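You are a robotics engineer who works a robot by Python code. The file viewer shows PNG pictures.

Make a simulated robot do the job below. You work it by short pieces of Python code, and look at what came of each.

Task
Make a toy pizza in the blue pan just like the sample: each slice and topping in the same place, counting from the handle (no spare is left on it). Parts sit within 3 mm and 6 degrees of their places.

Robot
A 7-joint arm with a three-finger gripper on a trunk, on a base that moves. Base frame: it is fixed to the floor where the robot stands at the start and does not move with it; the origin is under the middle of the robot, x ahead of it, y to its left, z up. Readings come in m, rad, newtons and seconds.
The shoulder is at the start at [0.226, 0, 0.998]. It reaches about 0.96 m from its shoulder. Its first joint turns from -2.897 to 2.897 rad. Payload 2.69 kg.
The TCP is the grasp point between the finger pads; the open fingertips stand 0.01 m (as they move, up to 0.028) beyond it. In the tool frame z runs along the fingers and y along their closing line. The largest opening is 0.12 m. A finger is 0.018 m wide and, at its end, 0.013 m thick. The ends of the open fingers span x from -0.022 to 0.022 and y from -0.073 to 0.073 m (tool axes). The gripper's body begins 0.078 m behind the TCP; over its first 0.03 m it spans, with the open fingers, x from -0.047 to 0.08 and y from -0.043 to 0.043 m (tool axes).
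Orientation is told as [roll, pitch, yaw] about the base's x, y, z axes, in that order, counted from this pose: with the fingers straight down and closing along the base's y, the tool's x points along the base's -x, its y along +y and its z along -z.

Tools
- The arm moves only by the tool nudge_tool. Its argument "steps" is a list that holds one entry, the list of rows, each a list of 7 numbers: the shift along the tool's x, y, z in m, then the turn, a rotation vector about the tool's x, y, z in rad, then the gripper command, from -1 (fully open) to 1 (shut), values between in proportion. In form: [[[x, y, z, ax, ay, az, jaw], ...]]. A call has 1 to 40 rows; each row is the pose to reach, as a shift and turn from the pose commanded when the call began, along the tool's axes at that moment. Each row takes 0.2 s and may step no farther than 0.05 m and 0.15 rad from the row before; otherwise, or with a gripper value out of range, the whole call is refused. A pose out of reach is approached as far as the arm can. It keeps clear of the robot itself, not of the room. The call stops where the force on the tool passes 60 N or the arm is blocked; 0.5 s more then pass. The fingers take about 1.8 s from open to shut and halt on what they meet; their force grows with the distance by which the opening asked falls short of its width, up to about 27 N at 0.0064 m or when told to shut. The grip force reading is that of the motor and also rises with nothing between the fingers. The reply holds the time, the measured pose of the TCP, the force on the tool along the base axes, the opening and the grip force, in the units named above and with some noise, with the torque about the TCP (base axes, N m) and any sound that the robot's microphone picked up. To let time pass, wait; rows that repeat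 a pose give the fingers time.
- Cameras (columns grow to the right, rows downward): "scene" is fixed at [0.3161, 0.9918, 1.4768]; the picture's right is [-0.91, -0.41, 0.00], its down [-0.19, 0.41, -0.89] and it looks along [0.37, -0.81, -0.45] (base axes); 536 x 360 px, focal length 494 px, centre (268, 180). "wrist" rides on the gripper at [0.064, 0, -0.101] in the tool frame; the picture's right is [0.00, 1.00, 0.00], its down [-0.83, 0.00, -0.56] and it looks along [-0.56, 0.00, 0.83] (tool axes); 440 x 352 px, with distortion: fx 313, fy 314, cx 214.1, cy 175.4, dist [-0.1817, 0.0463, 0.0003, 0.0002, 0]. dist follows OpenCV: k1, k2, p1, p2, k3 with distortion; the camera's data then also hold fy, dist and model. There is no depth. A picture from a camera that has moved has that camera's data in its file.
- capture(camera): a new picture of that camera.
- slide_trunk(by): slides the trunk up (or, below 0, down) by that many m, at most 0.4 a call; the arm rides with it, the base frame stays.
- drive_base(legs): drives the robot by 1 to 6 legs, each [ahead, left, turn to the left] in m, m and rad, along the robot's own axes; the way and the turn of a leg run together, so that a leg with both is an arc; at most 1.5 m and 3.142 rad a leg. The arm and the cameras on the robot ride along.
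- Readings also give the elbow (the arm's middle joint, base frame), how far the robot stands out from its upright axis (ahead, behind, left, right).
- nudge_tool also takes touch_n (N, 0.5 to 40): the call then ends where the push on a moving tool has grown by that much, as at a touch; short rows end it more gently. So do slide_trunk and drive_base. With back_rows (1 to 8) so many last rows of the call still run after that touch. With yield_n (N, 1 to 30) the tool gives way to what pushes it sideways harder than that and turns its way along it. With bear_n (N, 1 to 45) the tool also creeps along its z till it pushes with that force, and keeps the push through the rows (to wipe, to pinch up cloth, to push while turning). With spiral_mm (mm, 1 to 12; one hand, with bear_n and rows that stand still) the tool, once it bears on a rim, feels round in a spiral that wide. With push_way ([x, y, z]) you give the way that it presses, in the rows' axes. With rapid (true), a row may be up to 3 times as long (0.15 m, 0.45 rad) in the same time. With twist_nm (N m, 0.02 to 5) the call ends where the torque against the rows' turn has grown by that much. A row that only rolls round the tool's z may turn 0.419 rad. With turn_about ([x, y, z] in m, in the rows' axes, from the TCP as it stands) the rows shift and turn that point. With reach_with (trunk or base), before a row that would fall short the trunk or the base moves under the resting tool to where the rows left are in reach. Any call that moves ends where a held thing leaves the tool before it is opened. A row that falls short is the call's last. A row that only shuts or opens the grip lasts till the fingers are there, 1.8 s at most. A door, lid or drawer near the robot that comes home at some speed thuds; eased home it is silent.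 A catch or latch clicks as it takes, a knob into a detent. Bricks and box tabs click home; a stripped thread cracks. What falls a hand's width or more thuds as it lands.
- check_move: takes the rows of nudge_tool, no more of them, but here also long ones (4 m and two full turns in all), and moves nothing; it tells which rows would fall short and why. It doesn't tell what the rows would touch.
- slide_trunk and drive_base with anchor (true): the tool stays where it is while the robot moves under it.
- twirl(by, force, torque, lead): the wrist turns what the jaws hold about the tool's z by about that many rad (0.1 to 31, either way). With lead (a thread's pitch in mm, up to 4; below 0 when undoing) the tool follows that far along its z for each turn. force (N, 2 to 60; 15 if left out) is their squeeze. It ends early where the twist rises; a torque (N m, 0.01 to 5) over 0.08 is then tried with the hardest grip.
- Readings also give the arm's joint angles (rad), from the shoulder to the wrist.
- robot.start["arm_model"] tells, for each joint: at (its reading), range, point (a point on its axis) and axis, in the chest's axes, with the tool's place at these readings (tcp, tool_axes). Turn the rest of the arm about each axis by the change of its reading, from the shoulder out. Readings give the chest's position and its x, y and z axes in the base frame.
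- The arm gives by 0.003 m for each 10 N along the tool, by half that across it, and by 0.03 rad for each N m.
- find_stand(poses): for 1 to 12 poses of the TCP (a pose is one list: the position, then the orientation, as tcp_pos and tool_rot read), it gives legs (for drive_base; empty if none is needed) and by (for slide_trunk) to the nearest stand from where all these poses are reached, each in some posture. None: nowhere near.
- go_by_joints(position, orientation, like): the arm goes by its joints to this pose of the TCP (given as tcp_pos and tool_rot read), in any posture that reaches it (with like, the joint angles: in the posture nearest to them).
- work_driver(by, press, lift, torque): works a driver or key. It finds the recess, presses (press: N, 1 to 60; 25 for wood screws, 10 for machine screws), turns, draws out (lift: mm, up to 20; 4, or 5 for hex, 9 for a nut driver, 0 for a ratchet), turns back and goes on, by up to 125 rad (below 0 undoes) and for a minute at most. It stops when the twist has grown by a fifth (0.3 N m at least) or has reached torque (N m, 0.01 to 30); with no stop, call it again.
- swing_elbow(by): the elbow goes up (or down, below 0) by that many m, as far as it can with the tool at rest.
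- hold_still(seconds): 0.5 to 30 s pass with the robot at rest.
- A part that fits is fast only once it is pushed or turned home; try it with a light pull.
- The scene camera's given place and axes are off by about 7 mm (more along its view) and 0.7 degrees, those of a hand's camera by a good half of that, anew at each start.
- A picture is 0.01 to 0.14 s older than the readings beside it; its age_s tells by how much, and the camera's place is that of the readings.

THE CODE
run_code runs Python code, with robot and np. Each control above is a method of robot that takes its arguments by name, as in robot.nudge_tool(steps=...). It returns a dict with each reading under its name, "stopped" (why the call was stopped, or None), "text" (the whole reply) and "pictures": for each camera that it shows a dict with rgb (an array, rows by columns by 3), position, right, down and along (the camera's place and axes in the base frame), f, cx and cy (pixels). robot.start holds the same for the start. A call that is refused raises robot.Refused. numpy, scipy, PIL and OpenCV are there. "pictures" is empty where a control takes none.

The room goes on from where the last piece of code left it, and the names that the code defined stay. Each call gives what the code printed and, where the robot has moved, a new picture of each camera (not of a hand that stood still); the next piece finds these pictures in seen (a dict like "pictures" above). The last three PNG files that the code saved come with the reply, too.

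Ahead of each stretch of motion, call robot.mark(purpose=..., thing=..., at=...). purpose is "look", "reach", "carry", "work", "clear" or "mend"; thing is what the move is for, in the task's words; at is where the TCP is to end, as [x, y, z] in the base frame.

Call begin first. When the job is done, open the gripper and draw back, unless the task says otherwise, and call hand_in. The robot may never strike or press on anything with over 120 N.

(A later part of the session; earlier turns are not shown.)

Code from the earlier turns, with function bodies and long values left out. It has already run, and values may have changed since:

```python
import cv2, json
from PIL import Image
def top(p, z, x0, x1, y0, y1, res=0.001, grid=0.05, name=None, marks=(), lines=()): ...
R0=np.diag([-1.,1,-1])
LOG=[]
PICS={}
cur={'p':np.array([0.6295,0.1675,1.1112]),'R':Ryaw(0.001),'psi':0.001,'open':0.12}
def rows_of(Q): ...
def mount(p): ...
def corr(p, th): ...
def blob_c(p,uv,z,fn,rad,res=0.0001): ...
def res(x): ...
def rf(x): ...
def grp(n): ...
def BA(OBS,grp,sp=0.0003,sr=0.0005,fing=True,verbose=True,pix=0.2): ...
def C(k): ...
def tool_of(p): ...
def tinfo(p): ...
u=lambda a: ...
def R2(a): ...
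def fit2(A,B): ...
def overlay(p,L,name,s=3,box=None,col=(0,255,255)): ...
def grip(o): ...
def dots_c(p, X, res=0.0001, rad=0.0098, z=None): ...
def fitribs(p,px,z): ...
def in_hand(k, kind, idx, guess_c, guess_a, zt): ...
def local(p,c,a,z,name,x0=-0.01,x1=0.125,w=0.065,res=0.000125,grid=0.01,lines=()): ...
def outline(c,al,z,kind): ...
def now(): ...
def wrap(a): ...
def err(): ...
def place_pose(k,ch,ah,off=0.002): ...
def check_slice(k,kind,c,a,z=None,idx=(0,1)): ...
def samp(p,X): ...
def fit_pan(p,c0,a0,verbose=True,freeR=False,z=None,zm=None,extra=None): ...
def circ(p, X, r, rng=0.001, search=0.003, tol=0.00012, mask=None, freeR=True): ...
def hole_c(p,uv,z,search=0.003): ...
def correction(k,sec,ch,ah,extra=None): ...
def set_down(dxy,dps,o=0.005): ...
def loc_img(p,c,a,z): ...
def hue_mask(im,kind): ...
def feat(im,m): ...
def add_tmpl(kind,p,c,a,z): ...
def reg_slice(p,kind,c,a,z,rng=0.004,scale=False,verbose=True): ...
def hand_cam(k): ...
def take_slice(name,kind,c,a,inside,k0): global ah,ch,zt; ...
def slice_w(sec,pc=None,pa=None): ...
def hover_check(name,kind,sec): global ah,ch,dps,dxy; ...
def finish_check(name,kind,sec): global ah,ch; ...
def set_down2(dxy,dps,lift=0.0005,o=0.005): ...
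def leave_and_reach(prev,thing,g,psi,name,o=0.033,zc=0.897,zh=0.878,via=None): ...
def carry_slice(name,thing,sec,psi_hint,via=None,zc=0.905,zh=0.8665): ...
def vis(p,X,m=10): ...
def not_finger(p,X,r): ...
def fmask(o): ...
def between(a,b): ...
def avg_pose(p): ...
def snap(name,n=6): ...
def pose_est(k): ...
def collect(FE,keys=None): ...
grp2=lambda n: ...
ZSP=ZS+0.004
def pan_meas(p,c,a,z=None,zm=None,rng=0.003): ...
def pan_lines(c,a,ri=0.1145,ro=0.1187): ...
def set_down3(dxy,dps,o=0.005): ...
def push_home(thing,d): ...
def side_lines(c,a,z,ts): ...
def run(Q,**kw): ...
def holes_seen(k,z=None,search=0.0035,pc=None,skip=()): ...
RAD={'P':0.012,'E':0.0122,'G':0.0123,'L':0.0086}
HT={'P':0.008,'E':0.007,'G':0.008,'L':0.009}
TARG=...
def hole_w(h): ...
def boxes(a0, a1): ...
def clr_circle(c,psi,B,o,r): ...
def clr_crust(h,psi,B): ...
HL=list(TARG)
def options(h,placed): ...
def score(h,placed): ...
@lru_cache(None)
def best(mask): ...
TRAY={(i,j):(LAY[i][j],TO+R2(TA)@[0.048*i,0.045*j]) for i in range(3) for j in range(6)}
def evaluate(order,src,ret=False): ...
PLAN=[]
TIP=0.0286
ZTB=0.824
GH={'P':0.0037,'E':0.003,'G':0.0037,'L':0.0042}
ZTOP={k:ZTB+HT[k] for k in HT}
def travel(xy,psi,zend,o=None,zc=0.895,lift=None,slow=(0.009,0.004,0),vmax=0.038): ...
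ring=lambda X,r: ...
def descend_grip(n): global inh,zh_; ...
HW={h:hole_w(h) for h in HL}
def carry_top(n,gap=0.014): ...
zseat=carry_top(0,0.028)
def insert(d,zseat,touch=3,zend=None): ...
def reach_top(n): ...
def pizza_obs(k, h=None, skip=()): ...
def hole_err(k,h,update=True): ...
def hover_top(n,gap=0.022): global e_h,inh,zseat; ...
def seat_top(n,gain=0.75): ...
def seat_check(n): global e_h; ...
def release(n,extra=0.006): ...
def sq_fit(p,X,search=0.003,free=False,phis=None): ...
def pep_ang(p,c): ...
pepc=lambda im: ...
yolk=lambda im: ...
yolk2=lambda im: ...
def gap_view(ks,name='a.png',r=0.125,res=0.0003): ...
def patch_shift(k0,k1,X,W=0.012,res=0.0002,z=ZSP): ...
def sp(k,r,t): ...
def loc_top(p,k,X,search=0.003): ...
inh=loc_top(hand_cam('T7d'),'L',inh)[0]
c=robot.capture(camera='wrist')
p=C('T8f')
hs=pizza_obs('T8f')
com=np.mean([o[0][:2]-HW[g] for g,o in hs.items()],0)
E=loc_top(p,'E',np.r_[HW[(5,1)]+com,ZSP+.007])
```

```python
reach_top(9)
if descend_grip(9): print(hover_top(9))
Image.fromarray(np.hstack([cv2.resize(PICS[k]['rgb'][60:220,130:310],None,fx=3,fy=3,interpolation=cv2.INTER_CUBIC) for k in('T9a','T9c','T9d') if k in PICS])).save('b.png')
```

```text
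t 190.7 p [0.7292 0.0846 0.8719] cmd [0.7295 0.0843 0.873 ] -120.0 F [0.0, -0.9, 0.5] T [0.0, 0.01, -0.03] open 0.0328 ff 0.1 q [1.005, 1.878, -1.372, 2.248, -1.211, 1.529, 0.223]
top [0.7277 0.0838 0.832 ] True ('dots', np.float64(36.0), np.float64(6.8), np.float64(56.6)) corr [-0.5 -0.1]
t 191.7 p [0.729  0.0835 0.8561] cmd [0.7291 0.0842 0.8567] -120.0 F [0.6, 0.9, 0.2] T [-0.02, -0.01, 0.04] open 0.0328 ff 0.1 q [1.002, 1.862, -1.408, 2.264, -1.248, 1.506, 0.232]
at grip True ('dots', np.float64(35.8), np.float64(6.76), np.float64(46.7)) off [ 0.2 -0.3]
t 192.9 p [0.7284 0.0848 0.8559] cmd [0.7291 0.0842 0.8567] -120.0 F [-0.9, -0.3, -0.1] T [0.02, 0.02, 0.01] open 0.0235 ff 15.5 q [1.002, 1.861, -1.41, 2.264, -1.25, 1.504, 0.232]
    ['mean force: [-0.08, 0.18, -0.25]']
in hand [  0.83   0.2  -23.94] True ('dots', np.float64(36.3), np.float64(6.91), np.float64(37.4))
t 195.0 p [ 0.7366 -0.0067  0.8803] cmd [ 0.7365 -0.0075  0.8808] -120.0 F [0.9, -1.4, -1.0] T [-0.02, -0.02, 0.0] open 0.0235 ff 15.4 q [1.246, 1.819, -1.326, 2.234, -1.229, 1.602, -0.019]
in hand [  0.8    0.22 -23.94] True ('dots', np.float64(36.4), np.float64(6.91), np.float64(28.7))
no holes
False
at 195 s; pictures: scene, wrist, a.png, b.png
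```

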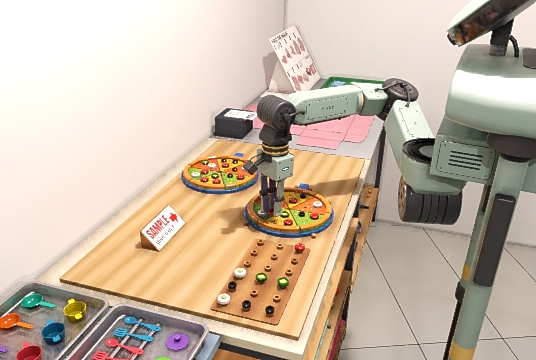

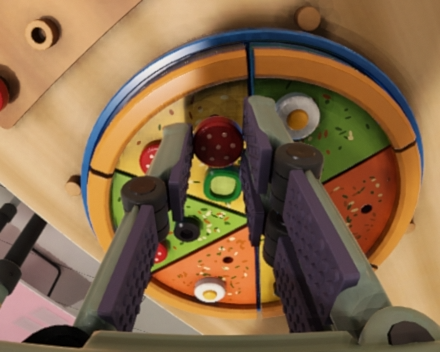

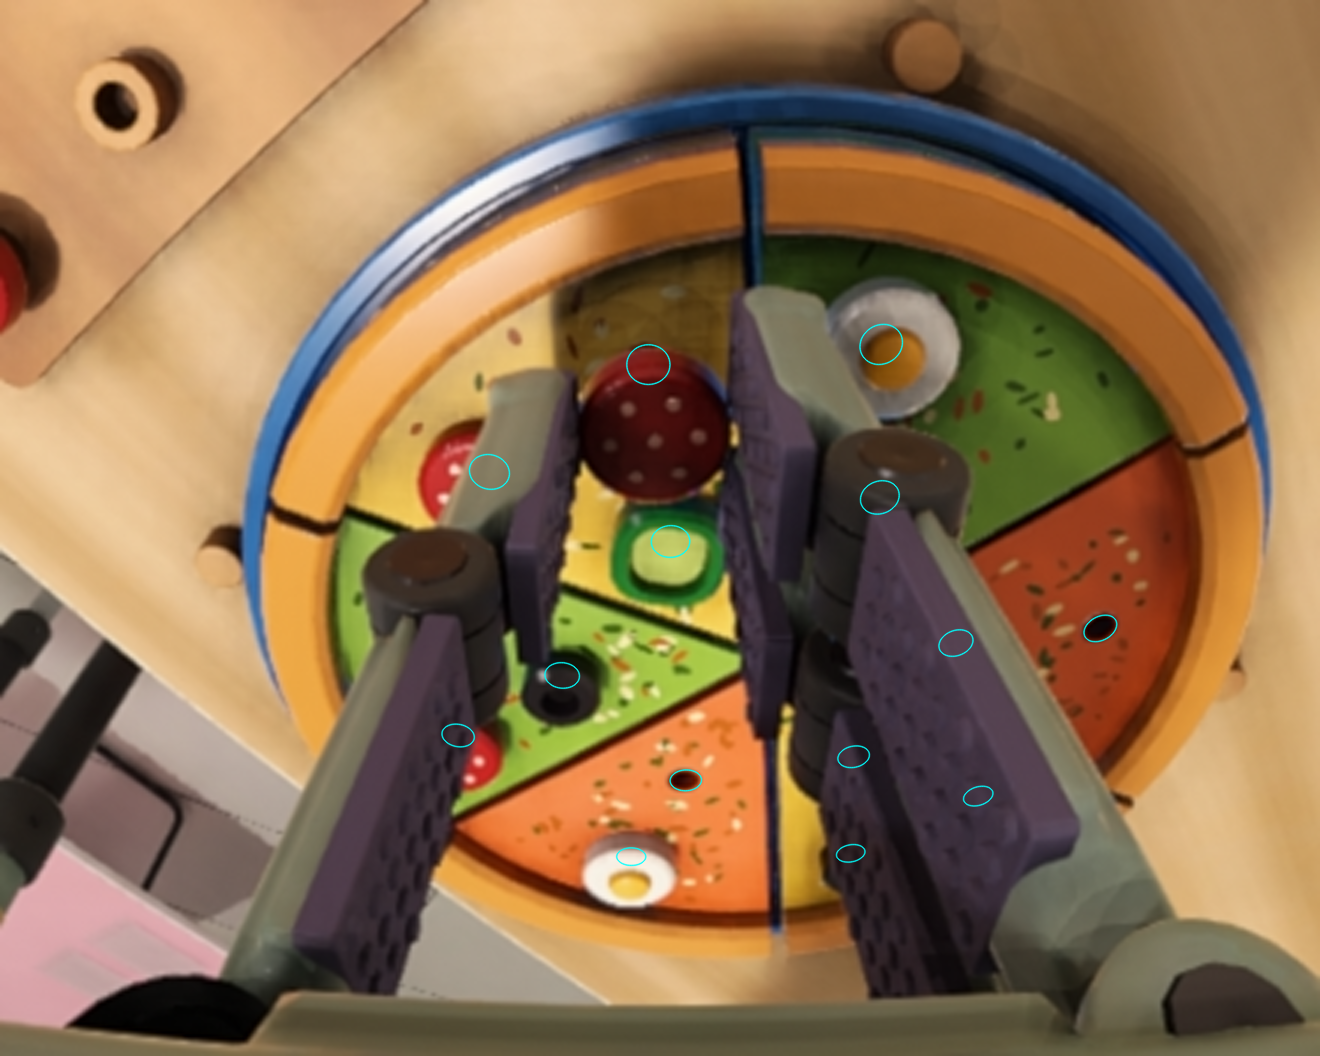

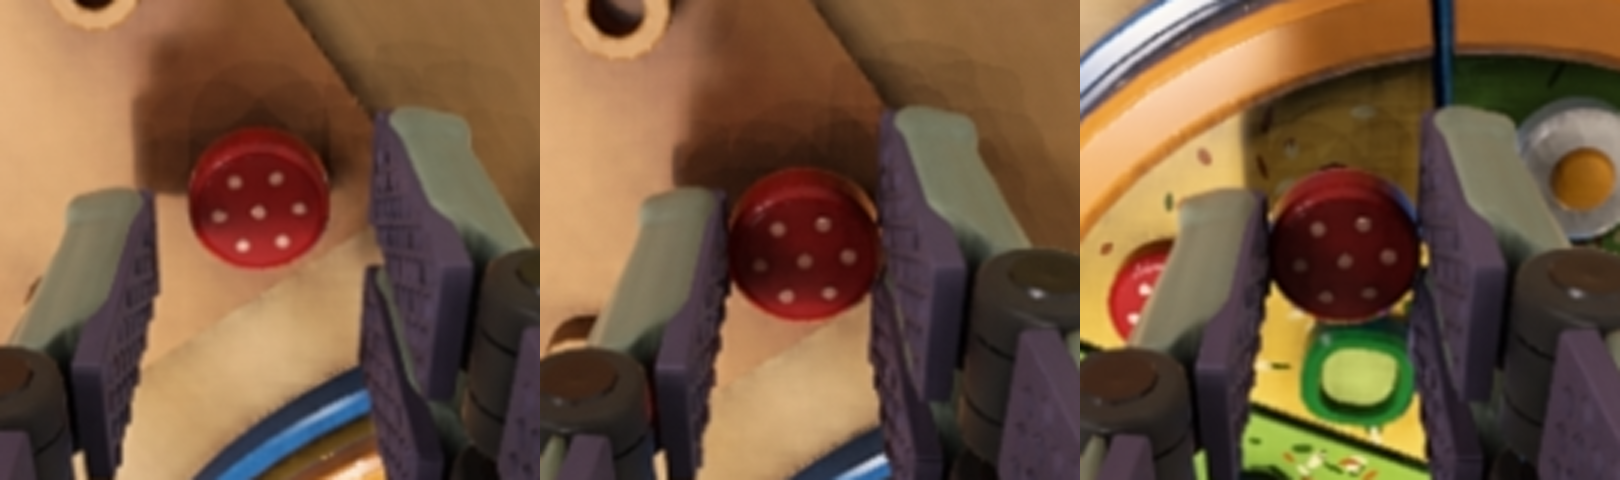

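```python
p=C('T9d'); 
for g in[(1,1),(5,0)]:
    o=circ(p,np.r_[HW[g],ZSP],0.0039); print(g,np.round((o[0][:2]-HW[g])*1e3,2),o[2:])
for k in['T9d','T4e','T6d','T6e','T6h','T7d','T7e']:
    p=C(k); out=[]
    for g in[(3,0),(2,1),(3,1)]:
        X=np.r_[HW[g],ZSP+HT[TARG[g]]]
        if vis(p,X,25):
            try:
                o=loc_top(p,TARG[g],X)
                if o[1]: out.append((g,np.round((o[0]-X)[:2]*1e3,2).tolist()))
            except Exception as e: pass
    X=np.r_[HW[(3,2)],ZSP]
    if vis(p,X,10) and k!='T9d': o=circ(p,X,0.0039); out.append(('hole',np.round((o[0]-X)[:2]*1e3,2).tolist(),round(o[3],2)))
    print(k,out)
X=HW[(3,2)]; ims=[]
for k in['T9d','T4e','T6h']:
    im=top(C(k),ZSP,X[0]-.03,X[0]+.03,X[1]-.03,X[1]+.03,0.0001,grid=0,lines=[ring(np.r_[X,ZSP],.0039)]); ims.append((255*(im/255.)**0.6).astype(np.uint8))
Image.fromarray(np.hstack(ims)).save('a.png')
t,R=tool_of(PICS['T9d']); tp=t+(R@R0.T)@np.r_[inh[:2],inh[2]-0.012]; print('map hole - peg',(HW[(3,2)]-tp[:2])*1e3)
```

```text
(1, 1) [-0.16  0.17] (np.float64(0.007267962786381354), np.float64(0.875))
(5, 0) [-0.45  0.05] (np.float64(0.006936788572009035), np.float64(0.7222222222222222))
T9d [((3, 0), [-0.14, 0.73]), ((2, 1), [0.43, 0.65])]
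T4e [((3, 0), [0.4, 0.62]), ((3, 1), [0.02, -0.05]), ('hole', [0.08, 0.08], np.float64(1.0))]
T6d [((2, 1), [1.95, 1.03]), ((3, 1), [-0.46, 0.29]), ('hole', [0.05, 0.15], np.float64(1.0))]
T6e [((2, 1), [1.25, 0.43]), ((3, 1), [-1.5, -0.66]), ('hole', [-0.92, -0.73], np.float64(1.0))]
T6h [((2, 1), [0.1, 0.53]), ((3, 1), [-1.5, 0.3]), ('hole', [-0.83, 0.28], np.float64(1.0))]
T7d [((3, 0), [-1.39, 0.02])]
T7e [((3, 0), [-0.74, 0.32])]
map hole - peg [-0.7229  0.3382]
at 195 s; pictures: a.png
```

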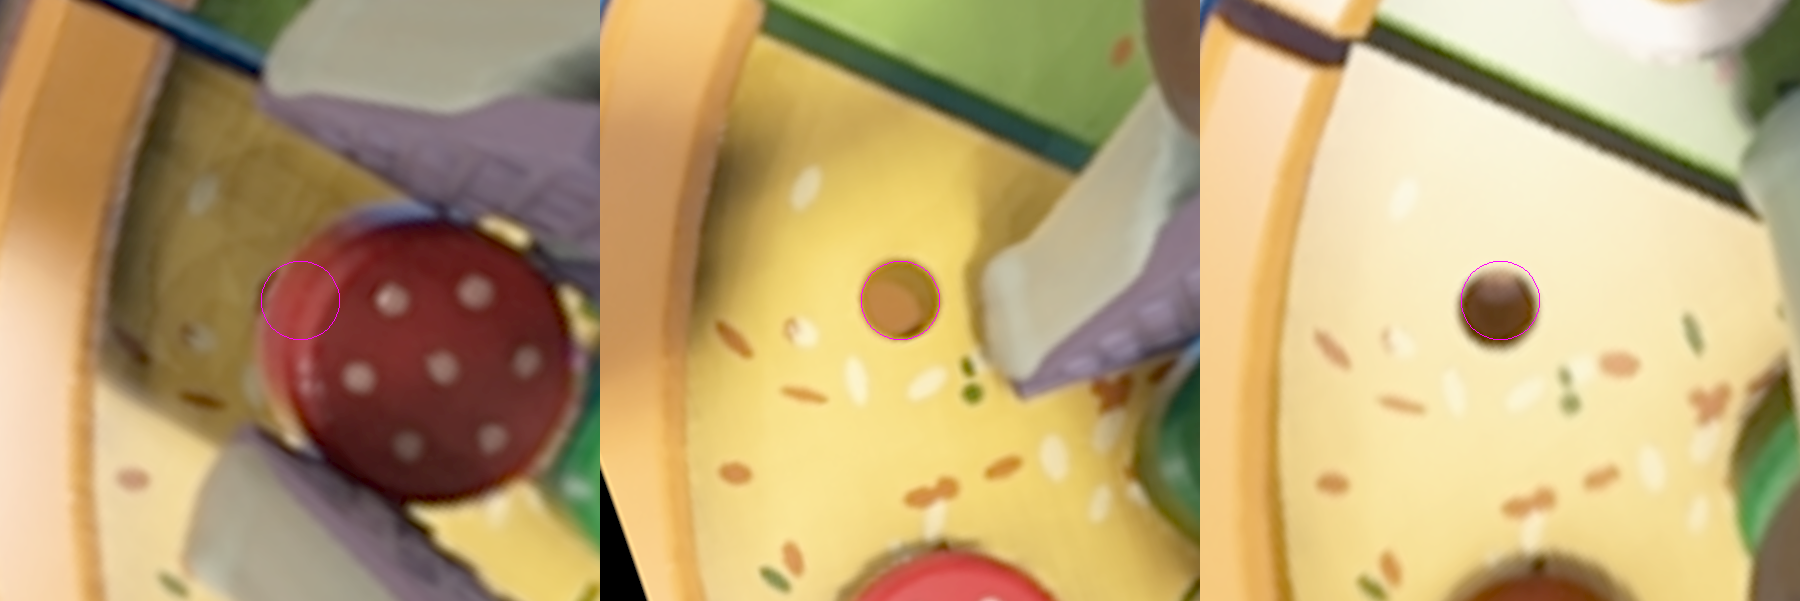

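```python
e_h=np.array([-0.00122,0.00062]); print(seat_top(9,gain=0.8), zseat)
X=HW[(3,2)]; ims=[]
t,R=tool_of(PICS['T9e']); tp=t+(R@R0.T)@np.r_[inh[:2],inh[2]-0.012]; print('map hole - peg',(HW[(3,2)]-tp[:2])*1e3)
for k in['T9e','T4e']:
    im=top(C(k),ZSP,X[0]-.03,X[0]+.03,X[1]-.03,X[1]+.03,0.0001,grid=0,lines=[ring(np.r_[X,ZSP],.0039)]); ims.append((255*(im/255.)**0.6).astype(np.uint8))
Image.fromarray(np.hstack(ims)).save('a.png')
```

```text
t 197.5 p [ 0.7336 -0.0078  0.8582] cmd [ 0.7356 -0.007   0.8582] -120.0 F [-0.9, -0.5, 0.5] T [-0.01, 0.03, -0.01] open 0.0235 ff 15.3 q [1.246, 1.798, -1.374, 2.258, -1.276, 1.573, -0.005]
    ["stopped in row 9: the force on the tool changed by as much as was asked; the commanded pose now lies on the row's line, as far along as the tool got"]
above seat mm -1.1
in hand [  0.8    0.22 -23.94] True ('dots', np.float64(36.7), np.float64(6.86), np.float64(30.0))
no holes
True 0.8588390850112209
map hole - peg [1.5124 0.4244]
at 197 s; pictures: scene, wrist, b.png, a.png
```

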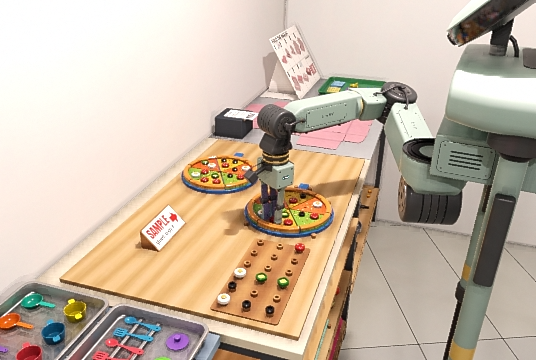

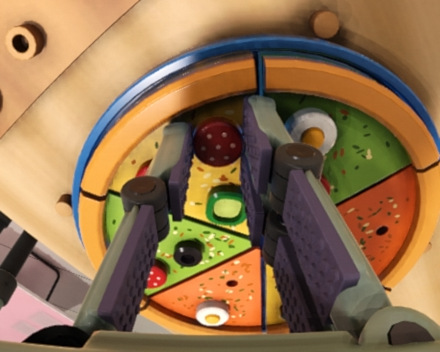

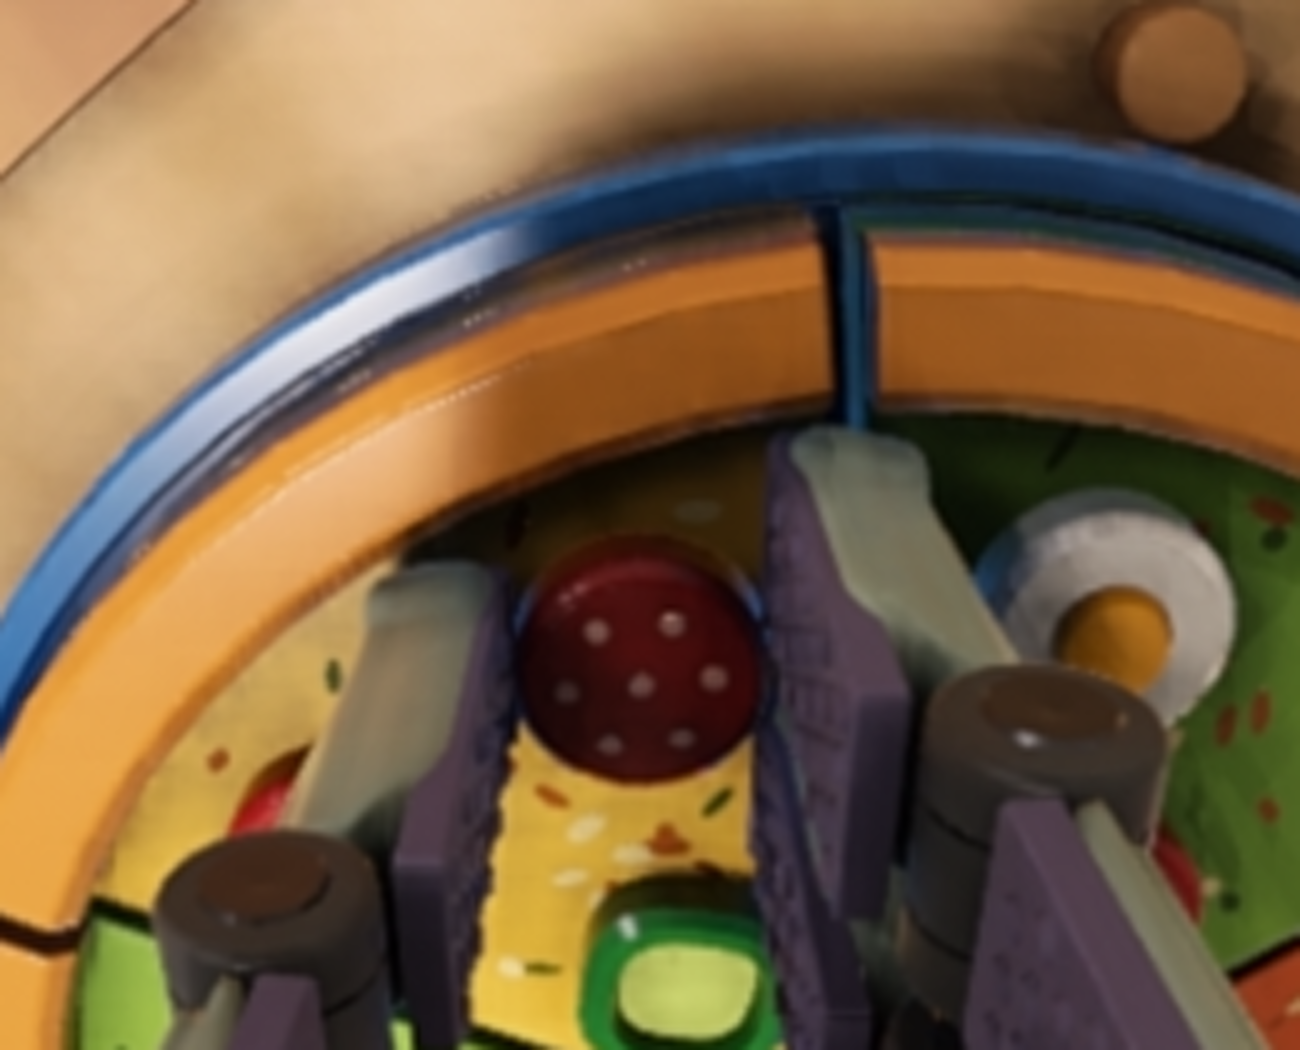

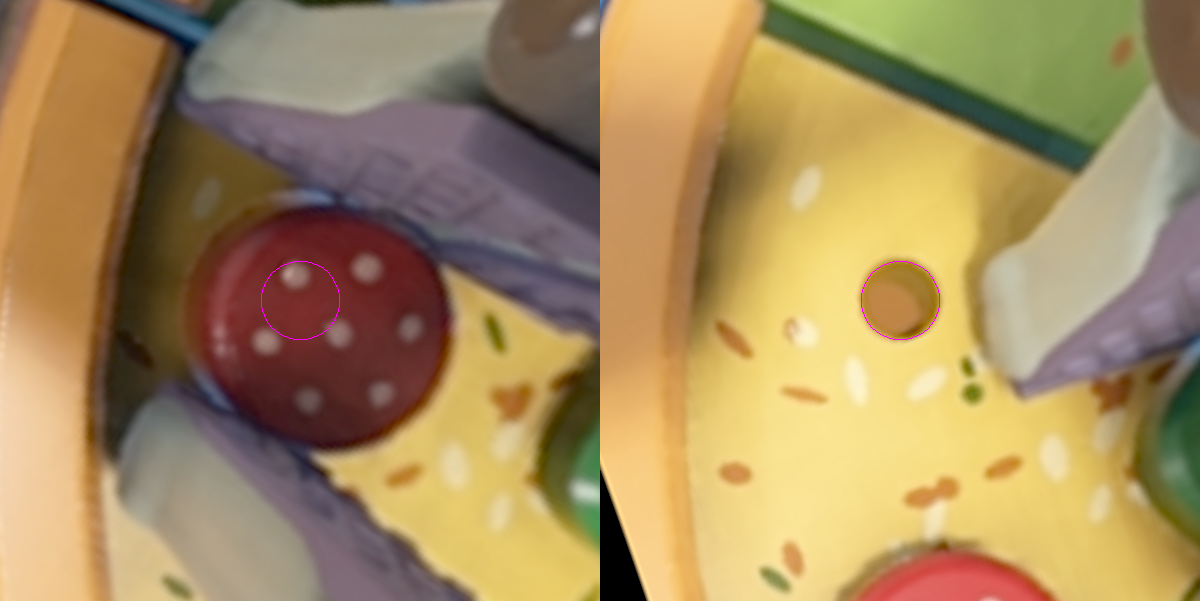

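```python
if release(9,extra=0.0036):
    reach_top(10)
    if descend_grip(10): print(hover_top(10))
Image.fromarray(np.hstack([cv2.resize(PICS[k]['rgb'][60:220,130:310],None,fx=3,fy=3,interpolation=cv2.INTER_CUBIC) for k in('T9f','T10a','T10c') if k in PICS])).save('b.png')
```

```text
t 198.0 p [ 0.7336 -0.0079  0.8582] cmd [ 0.7356 -0.007   0.8582] -120.0 F [0.0, 0.1, 0.2] T [-0.03, -0.01, 0.01] open 0.0268 ff 0.1 q [1.246, 1.798, -1.374, 2.26, -1.276, 1.573, -0.005]
    ['mean force: [-0.04, -0.08, 0.23]']
after release moved [-0.63 -0.79] True ('dots', np.float64(35.9), np.float64(6.82), np.float64(33.9))
t 201.2 p [0.6575 0.304  0.8727] cmd [0.658  0.3029 0.873 ] -110.0 F [0.4, -0.4, 0.6] T [-0.02, -0.03, -0.01] open 0.0268 ff 0.1 q [0.321, 1.885, -1.421, 2.119, -1.23, 1.531, 0.593]
top [0.6568 0.3029 0.833 ] True ('hole', np.float64(8.34), np.float64(0.75)) corr [-0.3 -0.2]
t 202.3 p [0.6572 0.3031 0.8568] cmd [0.6577 0.3028 0.8566] -110.0 F [0.1, -0.4, -1.0] T [0.02, 0.0, 0.01] open 0.0268 ff 0.1 q [0.319, 1.868, -1.454, 2.135, -1.262, 1.506, 0.602]
at grip True ('hole', np.float64(8.43), np.float64(0.88)) off [-0.5  0.1]
t 203.5 p [0.6571 0.3031 0.8568] cmd [0.6577 0.3028 0.8566] -110.0 F [-0.1, -0.9, 0.7] T [-0.05, -0.01, 0.01] open 0.0174 ff 16.2 q [0.321, 1.868, -1.454, 2.135, -1.262, 1.506, 0.602]
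    ['mean force: [0.36, -0.12, 0.16]']
in hand [ -0.47   0.31 -23.45] True ('hole', np.float64(8.51), np.float64(0.82))
t 207.5 p [ 0.6878 -0.1099  0.8796] cmd [ 0.6888 -0.1092  0.8814] -110.0 F [0.2, 0.1, -0.2] T [-0.02, 0.01, 0.03] open 0.0174 ff 16.1 q [1.569, 1.721, -1.255, 2.299, -1.25, 1.7, -0.445]
in hand [ -0.28   0.24 -23.45] True ('hole', np.float64(8.71), np.float64(0.99))
holes {(0, 1): [-1.3, 0.3], (1, 0): [-1.2, -0.1], (1, 1): [-1.4, -0.1]} -> shift needed [-1.25  1.25] z 0.8794
True
at 208 s; pictures: scene, wrist, a.png, b.png
```

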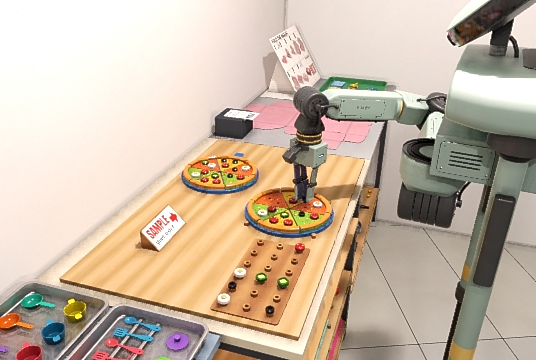

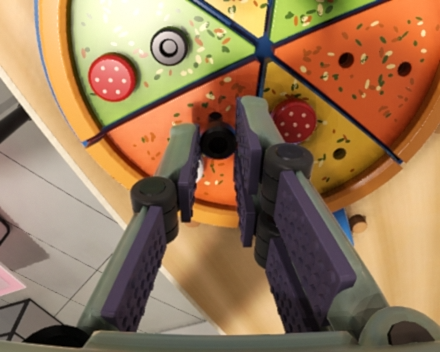

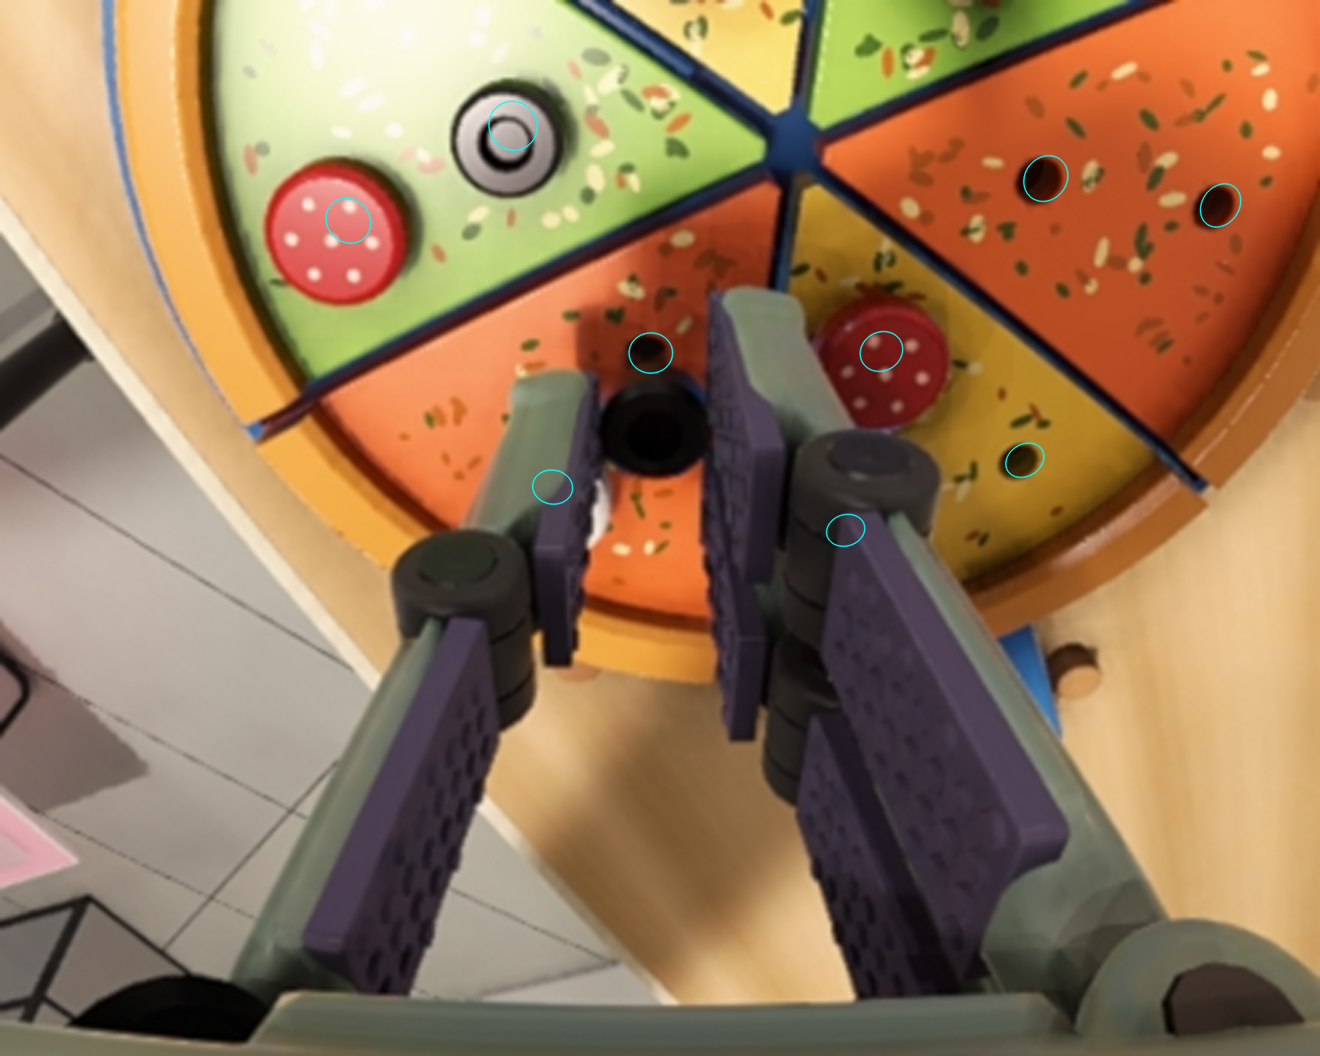

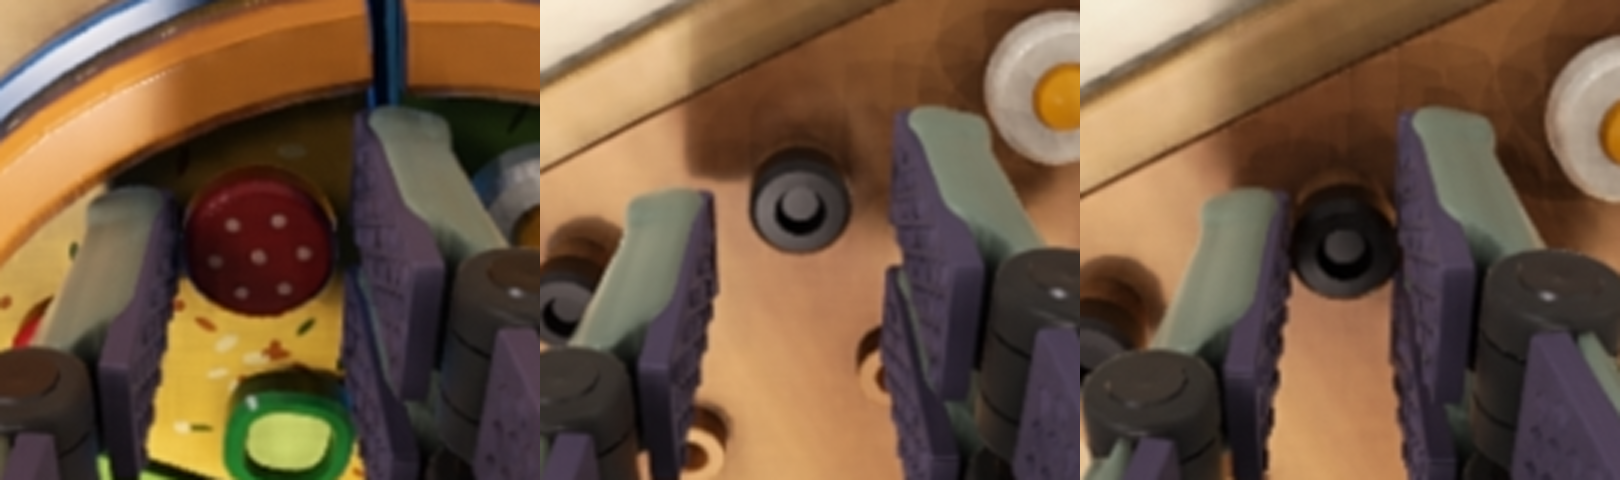

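```python
print(seat_top(10))
ims=[cv2.resize(PICS[k]['rgb'][60:260,100:340],None,fx=3,fy=3,interpolation=cv2.INTER_CUBIC) for k in('T9e','T9f')]
ims.append(np.clip(128+2*(ims[1].astype(int)-ims[0]),0,255).astype(np.uint8))
Image.fromarray(np.hstack(ims)).save('a.png')
```

```text
t 210.0 p [ 0.6869 -0.1089  0.8607] cmd [ 0.6879 -0.1082  0.8607] -110.0 F [-0.6, -0.1, 0.7] T [0.04, -0.02, 0.02] open 0.0174 ff 15.9 q [1.574, 1.698, -1.302, 2.325, -1.295, 1.676, -0.436]
    ["stopped in row 9: the force on the tool changed by as much as was asked; the commanded pose now lies on the row's line, as far along as the tool got"]
above seat mm 0.9
in hand [ -0.27   0.25 -23.45] True ('hole', np.float64(8.76), np.float64(0.96))
holes {(0, 1): [-0.9, -0.8], (1, 0): [-0.8, -0.6], (1, 1): [-0.6, -0.7]} -> shift needed [ 0.63 -0.51] z 0.8603
True
at 210 s; pictures: scene, wrist, b.png
```

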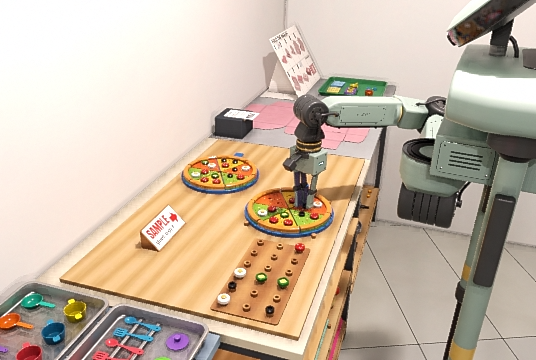

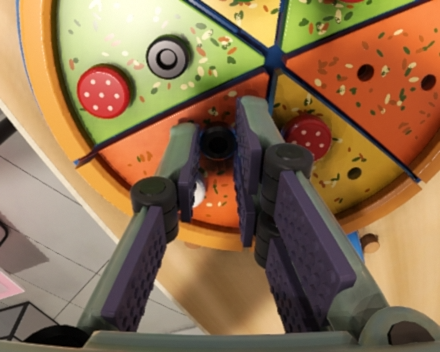

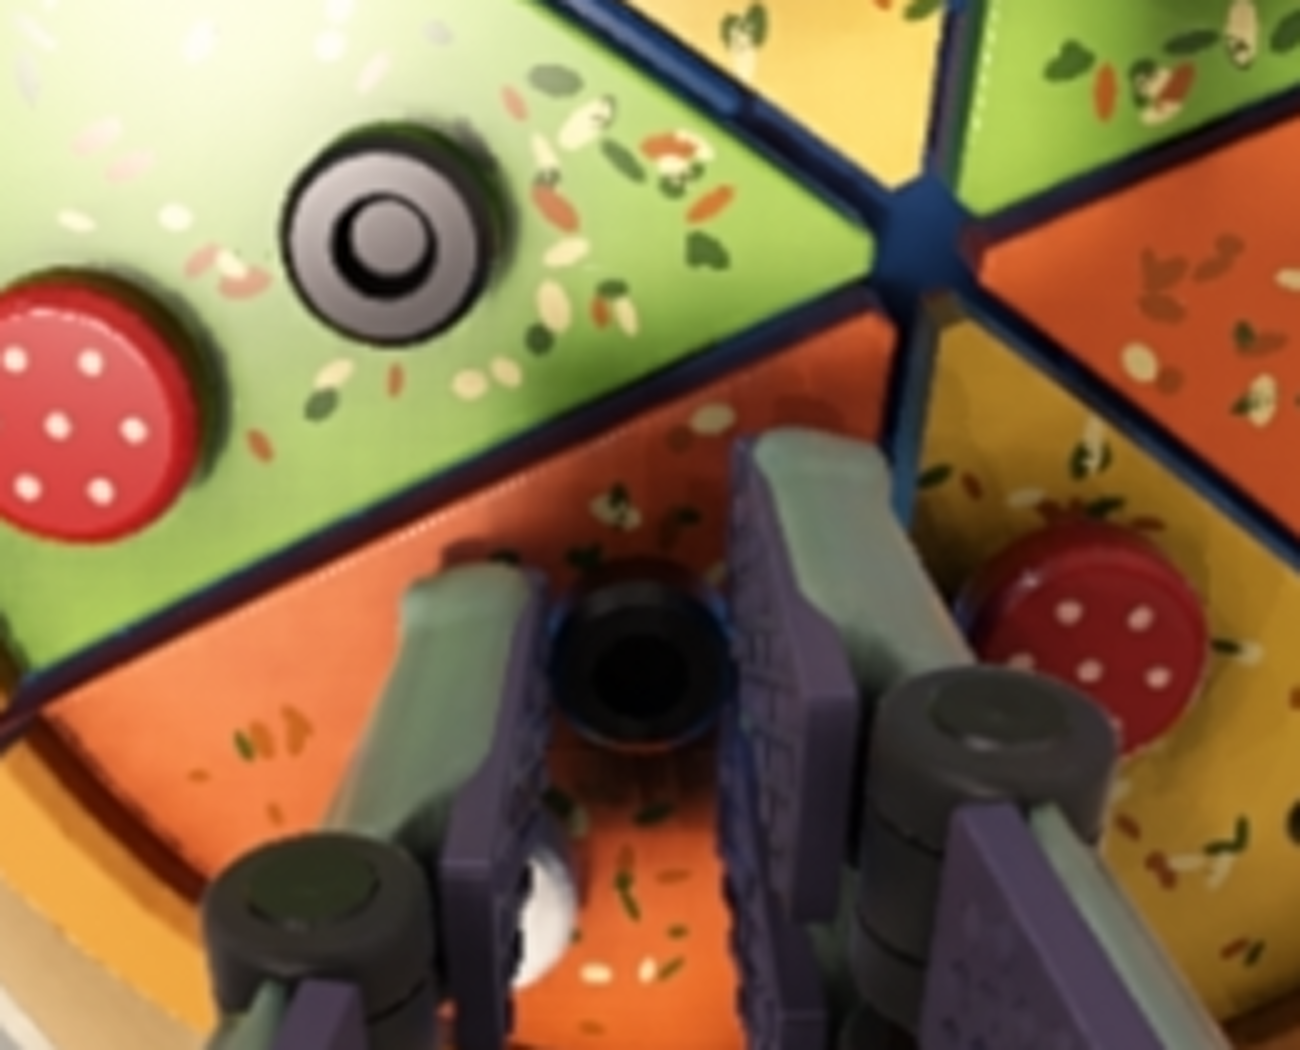

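```python
Image.fromarray(cv2.resize(np.hstack(ims),None,fx=.75,fy=.75,interpolation=cv2.INTER_AREA)).save('c.png')
def descend_grip(n,off=(0,0)):
    global inh,zh_
    h,s,ps,pq=PLAN[n]; k=TARG[h]; a='T%da'%n
    X,ok,info=loc_top(C(a),k,np.r_[TRAY[s][1],ZTOP[k]]); t=pose_est(a); d=X[:2]-R2(ps)@np.array(off,float)-t[:2]; print('top',X,ok,info,'corr',np.round(d*1e3,1))
    if not ok or np.linalg.norm(d)>0.0045: return False
    xy=cur['p'][:2]+d*0.85; zg=ZTB+GH[k]+TIP+0.5*(cur['p'][2]-t[2]); z0=cur['p'][2]
    run([[xy[0],xy[1],z0+(zg-z0)*f,cur['psi'],cur['open']] for f in(0.25,0.65,0.92,1.0)])
    b='T%db'%n; snap(b,3); X2,ok,info=loc_top(C(b),k,X); d=R2(-cur['psi'])@(X2[:2]-pose_est(b)[:2]); print('at grip',ok,info,'off',np.round(d*1e3,1))
    if not ok or np.linalg.norm(d)>0.003: return False
    grip(2*RAD[k]-0.0055); c='T%dc'%n; snap(c,3)
    zh_=ZTOP[k]-(0.5*(pose_est(b)[2]+pose_est(c)[2])+cur['p'][2]-0.0003)/2
    X3,ok,info=loc_top(hand_cam(c),k,[0,0,zh_]); inh=X3; print('in hand',np.round(X3*1e3,2),ok,info)
    return ok
if release(10,extra=0.005):
    reach_top(11); print(descend_grip(11,off=(0.0016,0)))
Image.fromarray(np.hstack([cv2.resize(PICS[k]['rgb'][60:220,130:310],None,fx=3,fy=3,interpolation=cv2.INTER_CUBIC) for k in('T10f','T11b','T11c') if k in PICS])).save('b.png')
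```

```text
t 210.5 p [ 0.6869 -0.1089  0.8607] cmd [ 0.6879 -0.1082  0.8607] -110.0 F [0.5, 0.0, 0.8] T [0.0, 0.02, 0.0] open 0.0219 ff 0.0 q [1.574, 1.698, -1.302, 2.325, -1.295, 1.676, -0.436]
    ['mean force: [-0.14, -0.2, 0.13]']
after release moved [-0.07  0.04] True ('hole', np.float64(8.67), np.float64(0.99))
t 213.7 p [0.6673 0.2128 0.8736] cmd [0.6675 0.2134 0.873 ] -68.0 F [0.4, 0.3, -0.1] T [0.0, -0.01, 0.01] open 0.0333 ff 0.0 q [0.616, 1.894, -1.36, 2.271, -1.19, 1.52, -0.274]
top [0.6665 0.213  0.832 ] True ('floor', np.float64(15.05), np.float64(7.1)) corr [-1.3  2.3]
t 214.9 p [0.6666 0.2143 0.8554] cmd [0.6664 0.2154 0.8564] -68.0 F [0.5, -0.8, 0.5] T [0.01, 0.01, -0.02] open 0.0333 ff 0.0 q [0.607, 1.878, -1.403, 2.288, -1.23, 1.492, -0.26]
at grip True ('floor', np.float64(14.85), np.float64(10.5)) off [ 0.7 -0.1]
t 216.1 p [0.6664 0.2147 0.8554] cmd [0.6664 0.2154 0.8564] -68.0 F [-0.1, 1.5, 0.1] T [0.0, -0.01, 0.01] open 0.0239 ff 15.1 q [0.606, 1.878, -1.403, 2.288, -1.23, 1.492, -0.258]
    ['mean force: [-0.17, 0.19, -0.2]']
in hand [  1.95  -0.02 -23.71] True ('floor', np.float64(14.95), np.float64(78.5))
True
at 216 s; pictures: scene, wrist, c.png, b.png
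```

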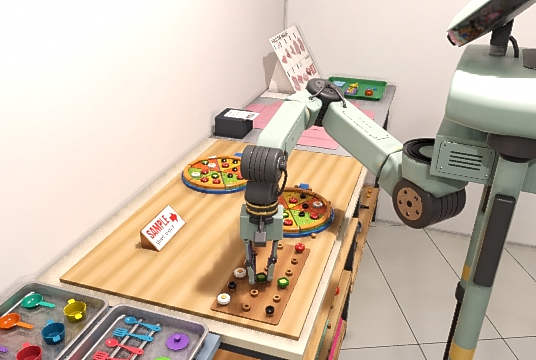

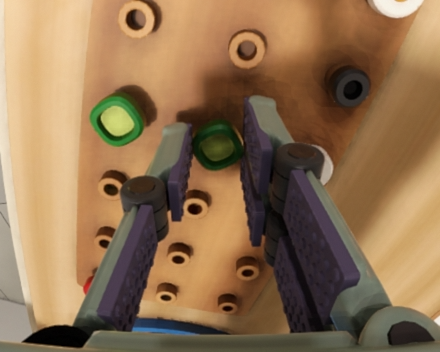

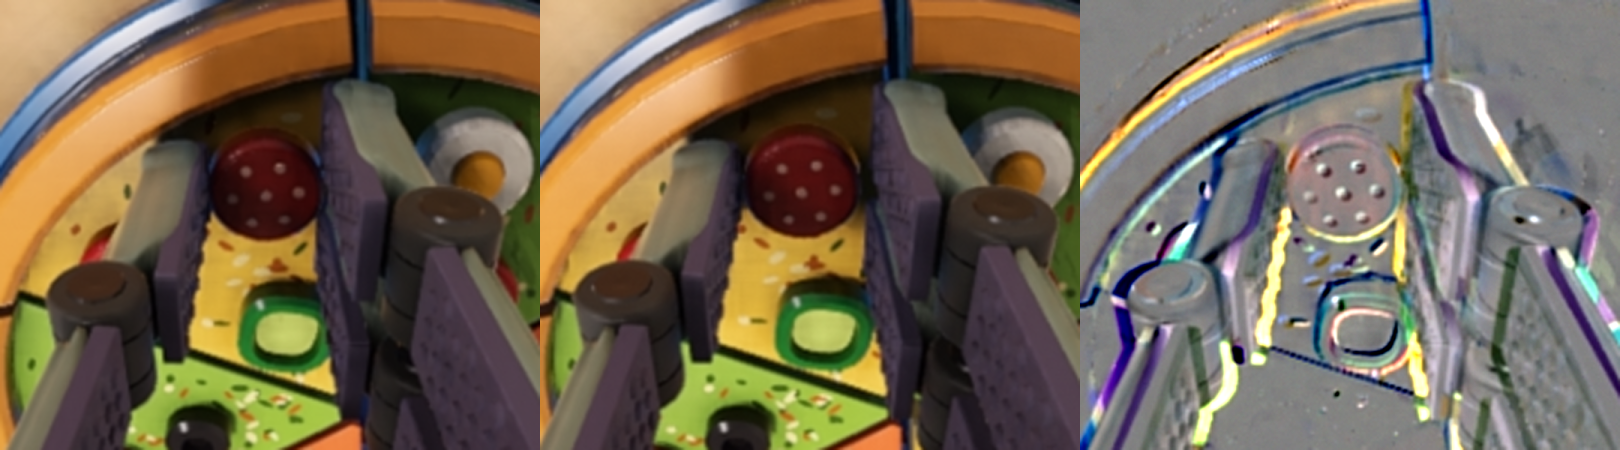

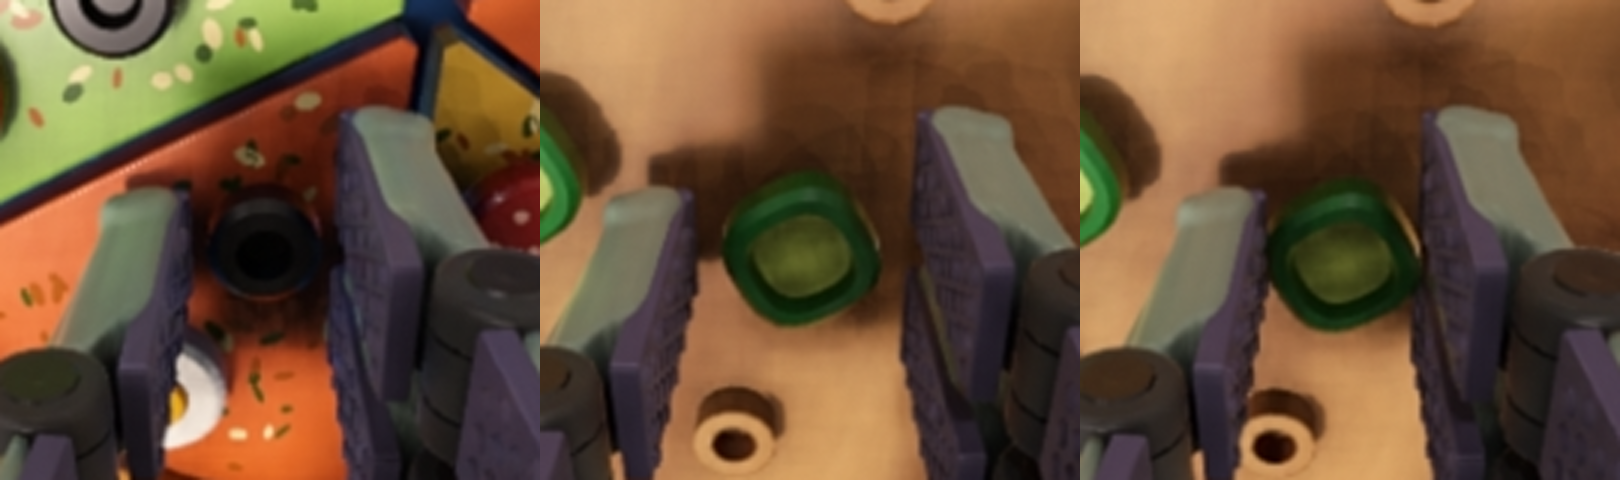

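```python
mv=np.array([-0.00037,0.00094])
for g in HL:
    if g[0]==3: HW[g]=HW[g]+mv
print(hover_top(11))
Image.fromarray(np.hstack([cv2.resize(PICS[k]['rgb'][60:220,130:310],None,fx=4,fy=4,interpolation=cv2.INTER_CUBIC) for k in('T11c','T11d') if k in PICS])).save('b.png')
```

```text
t 219.8 p [ 0.7909 -0.1144  0.8788] cmd [ 0.792  -0.114   0.8806] -8.0 F [0.4, 0.6, -0.4] T [0.0, -0.03, -0.02] open 0.0239 ff 15.3 q [1.332, 1.766, -1.367, 1.981, -1.306, 1.679, -2.321]
in hand [  1.81  -0.11 -23.71] True ('floor', np.float64(15.45), np.float64(67.2))
holes {(0, 1): [-0.4, 0.7], (1, 0): [-0.5, 0.3]} -> shift needed [0.14 0.48] z 0.8791
True
at 220 s; pictures: scene, wrist, a.png, b.png
```

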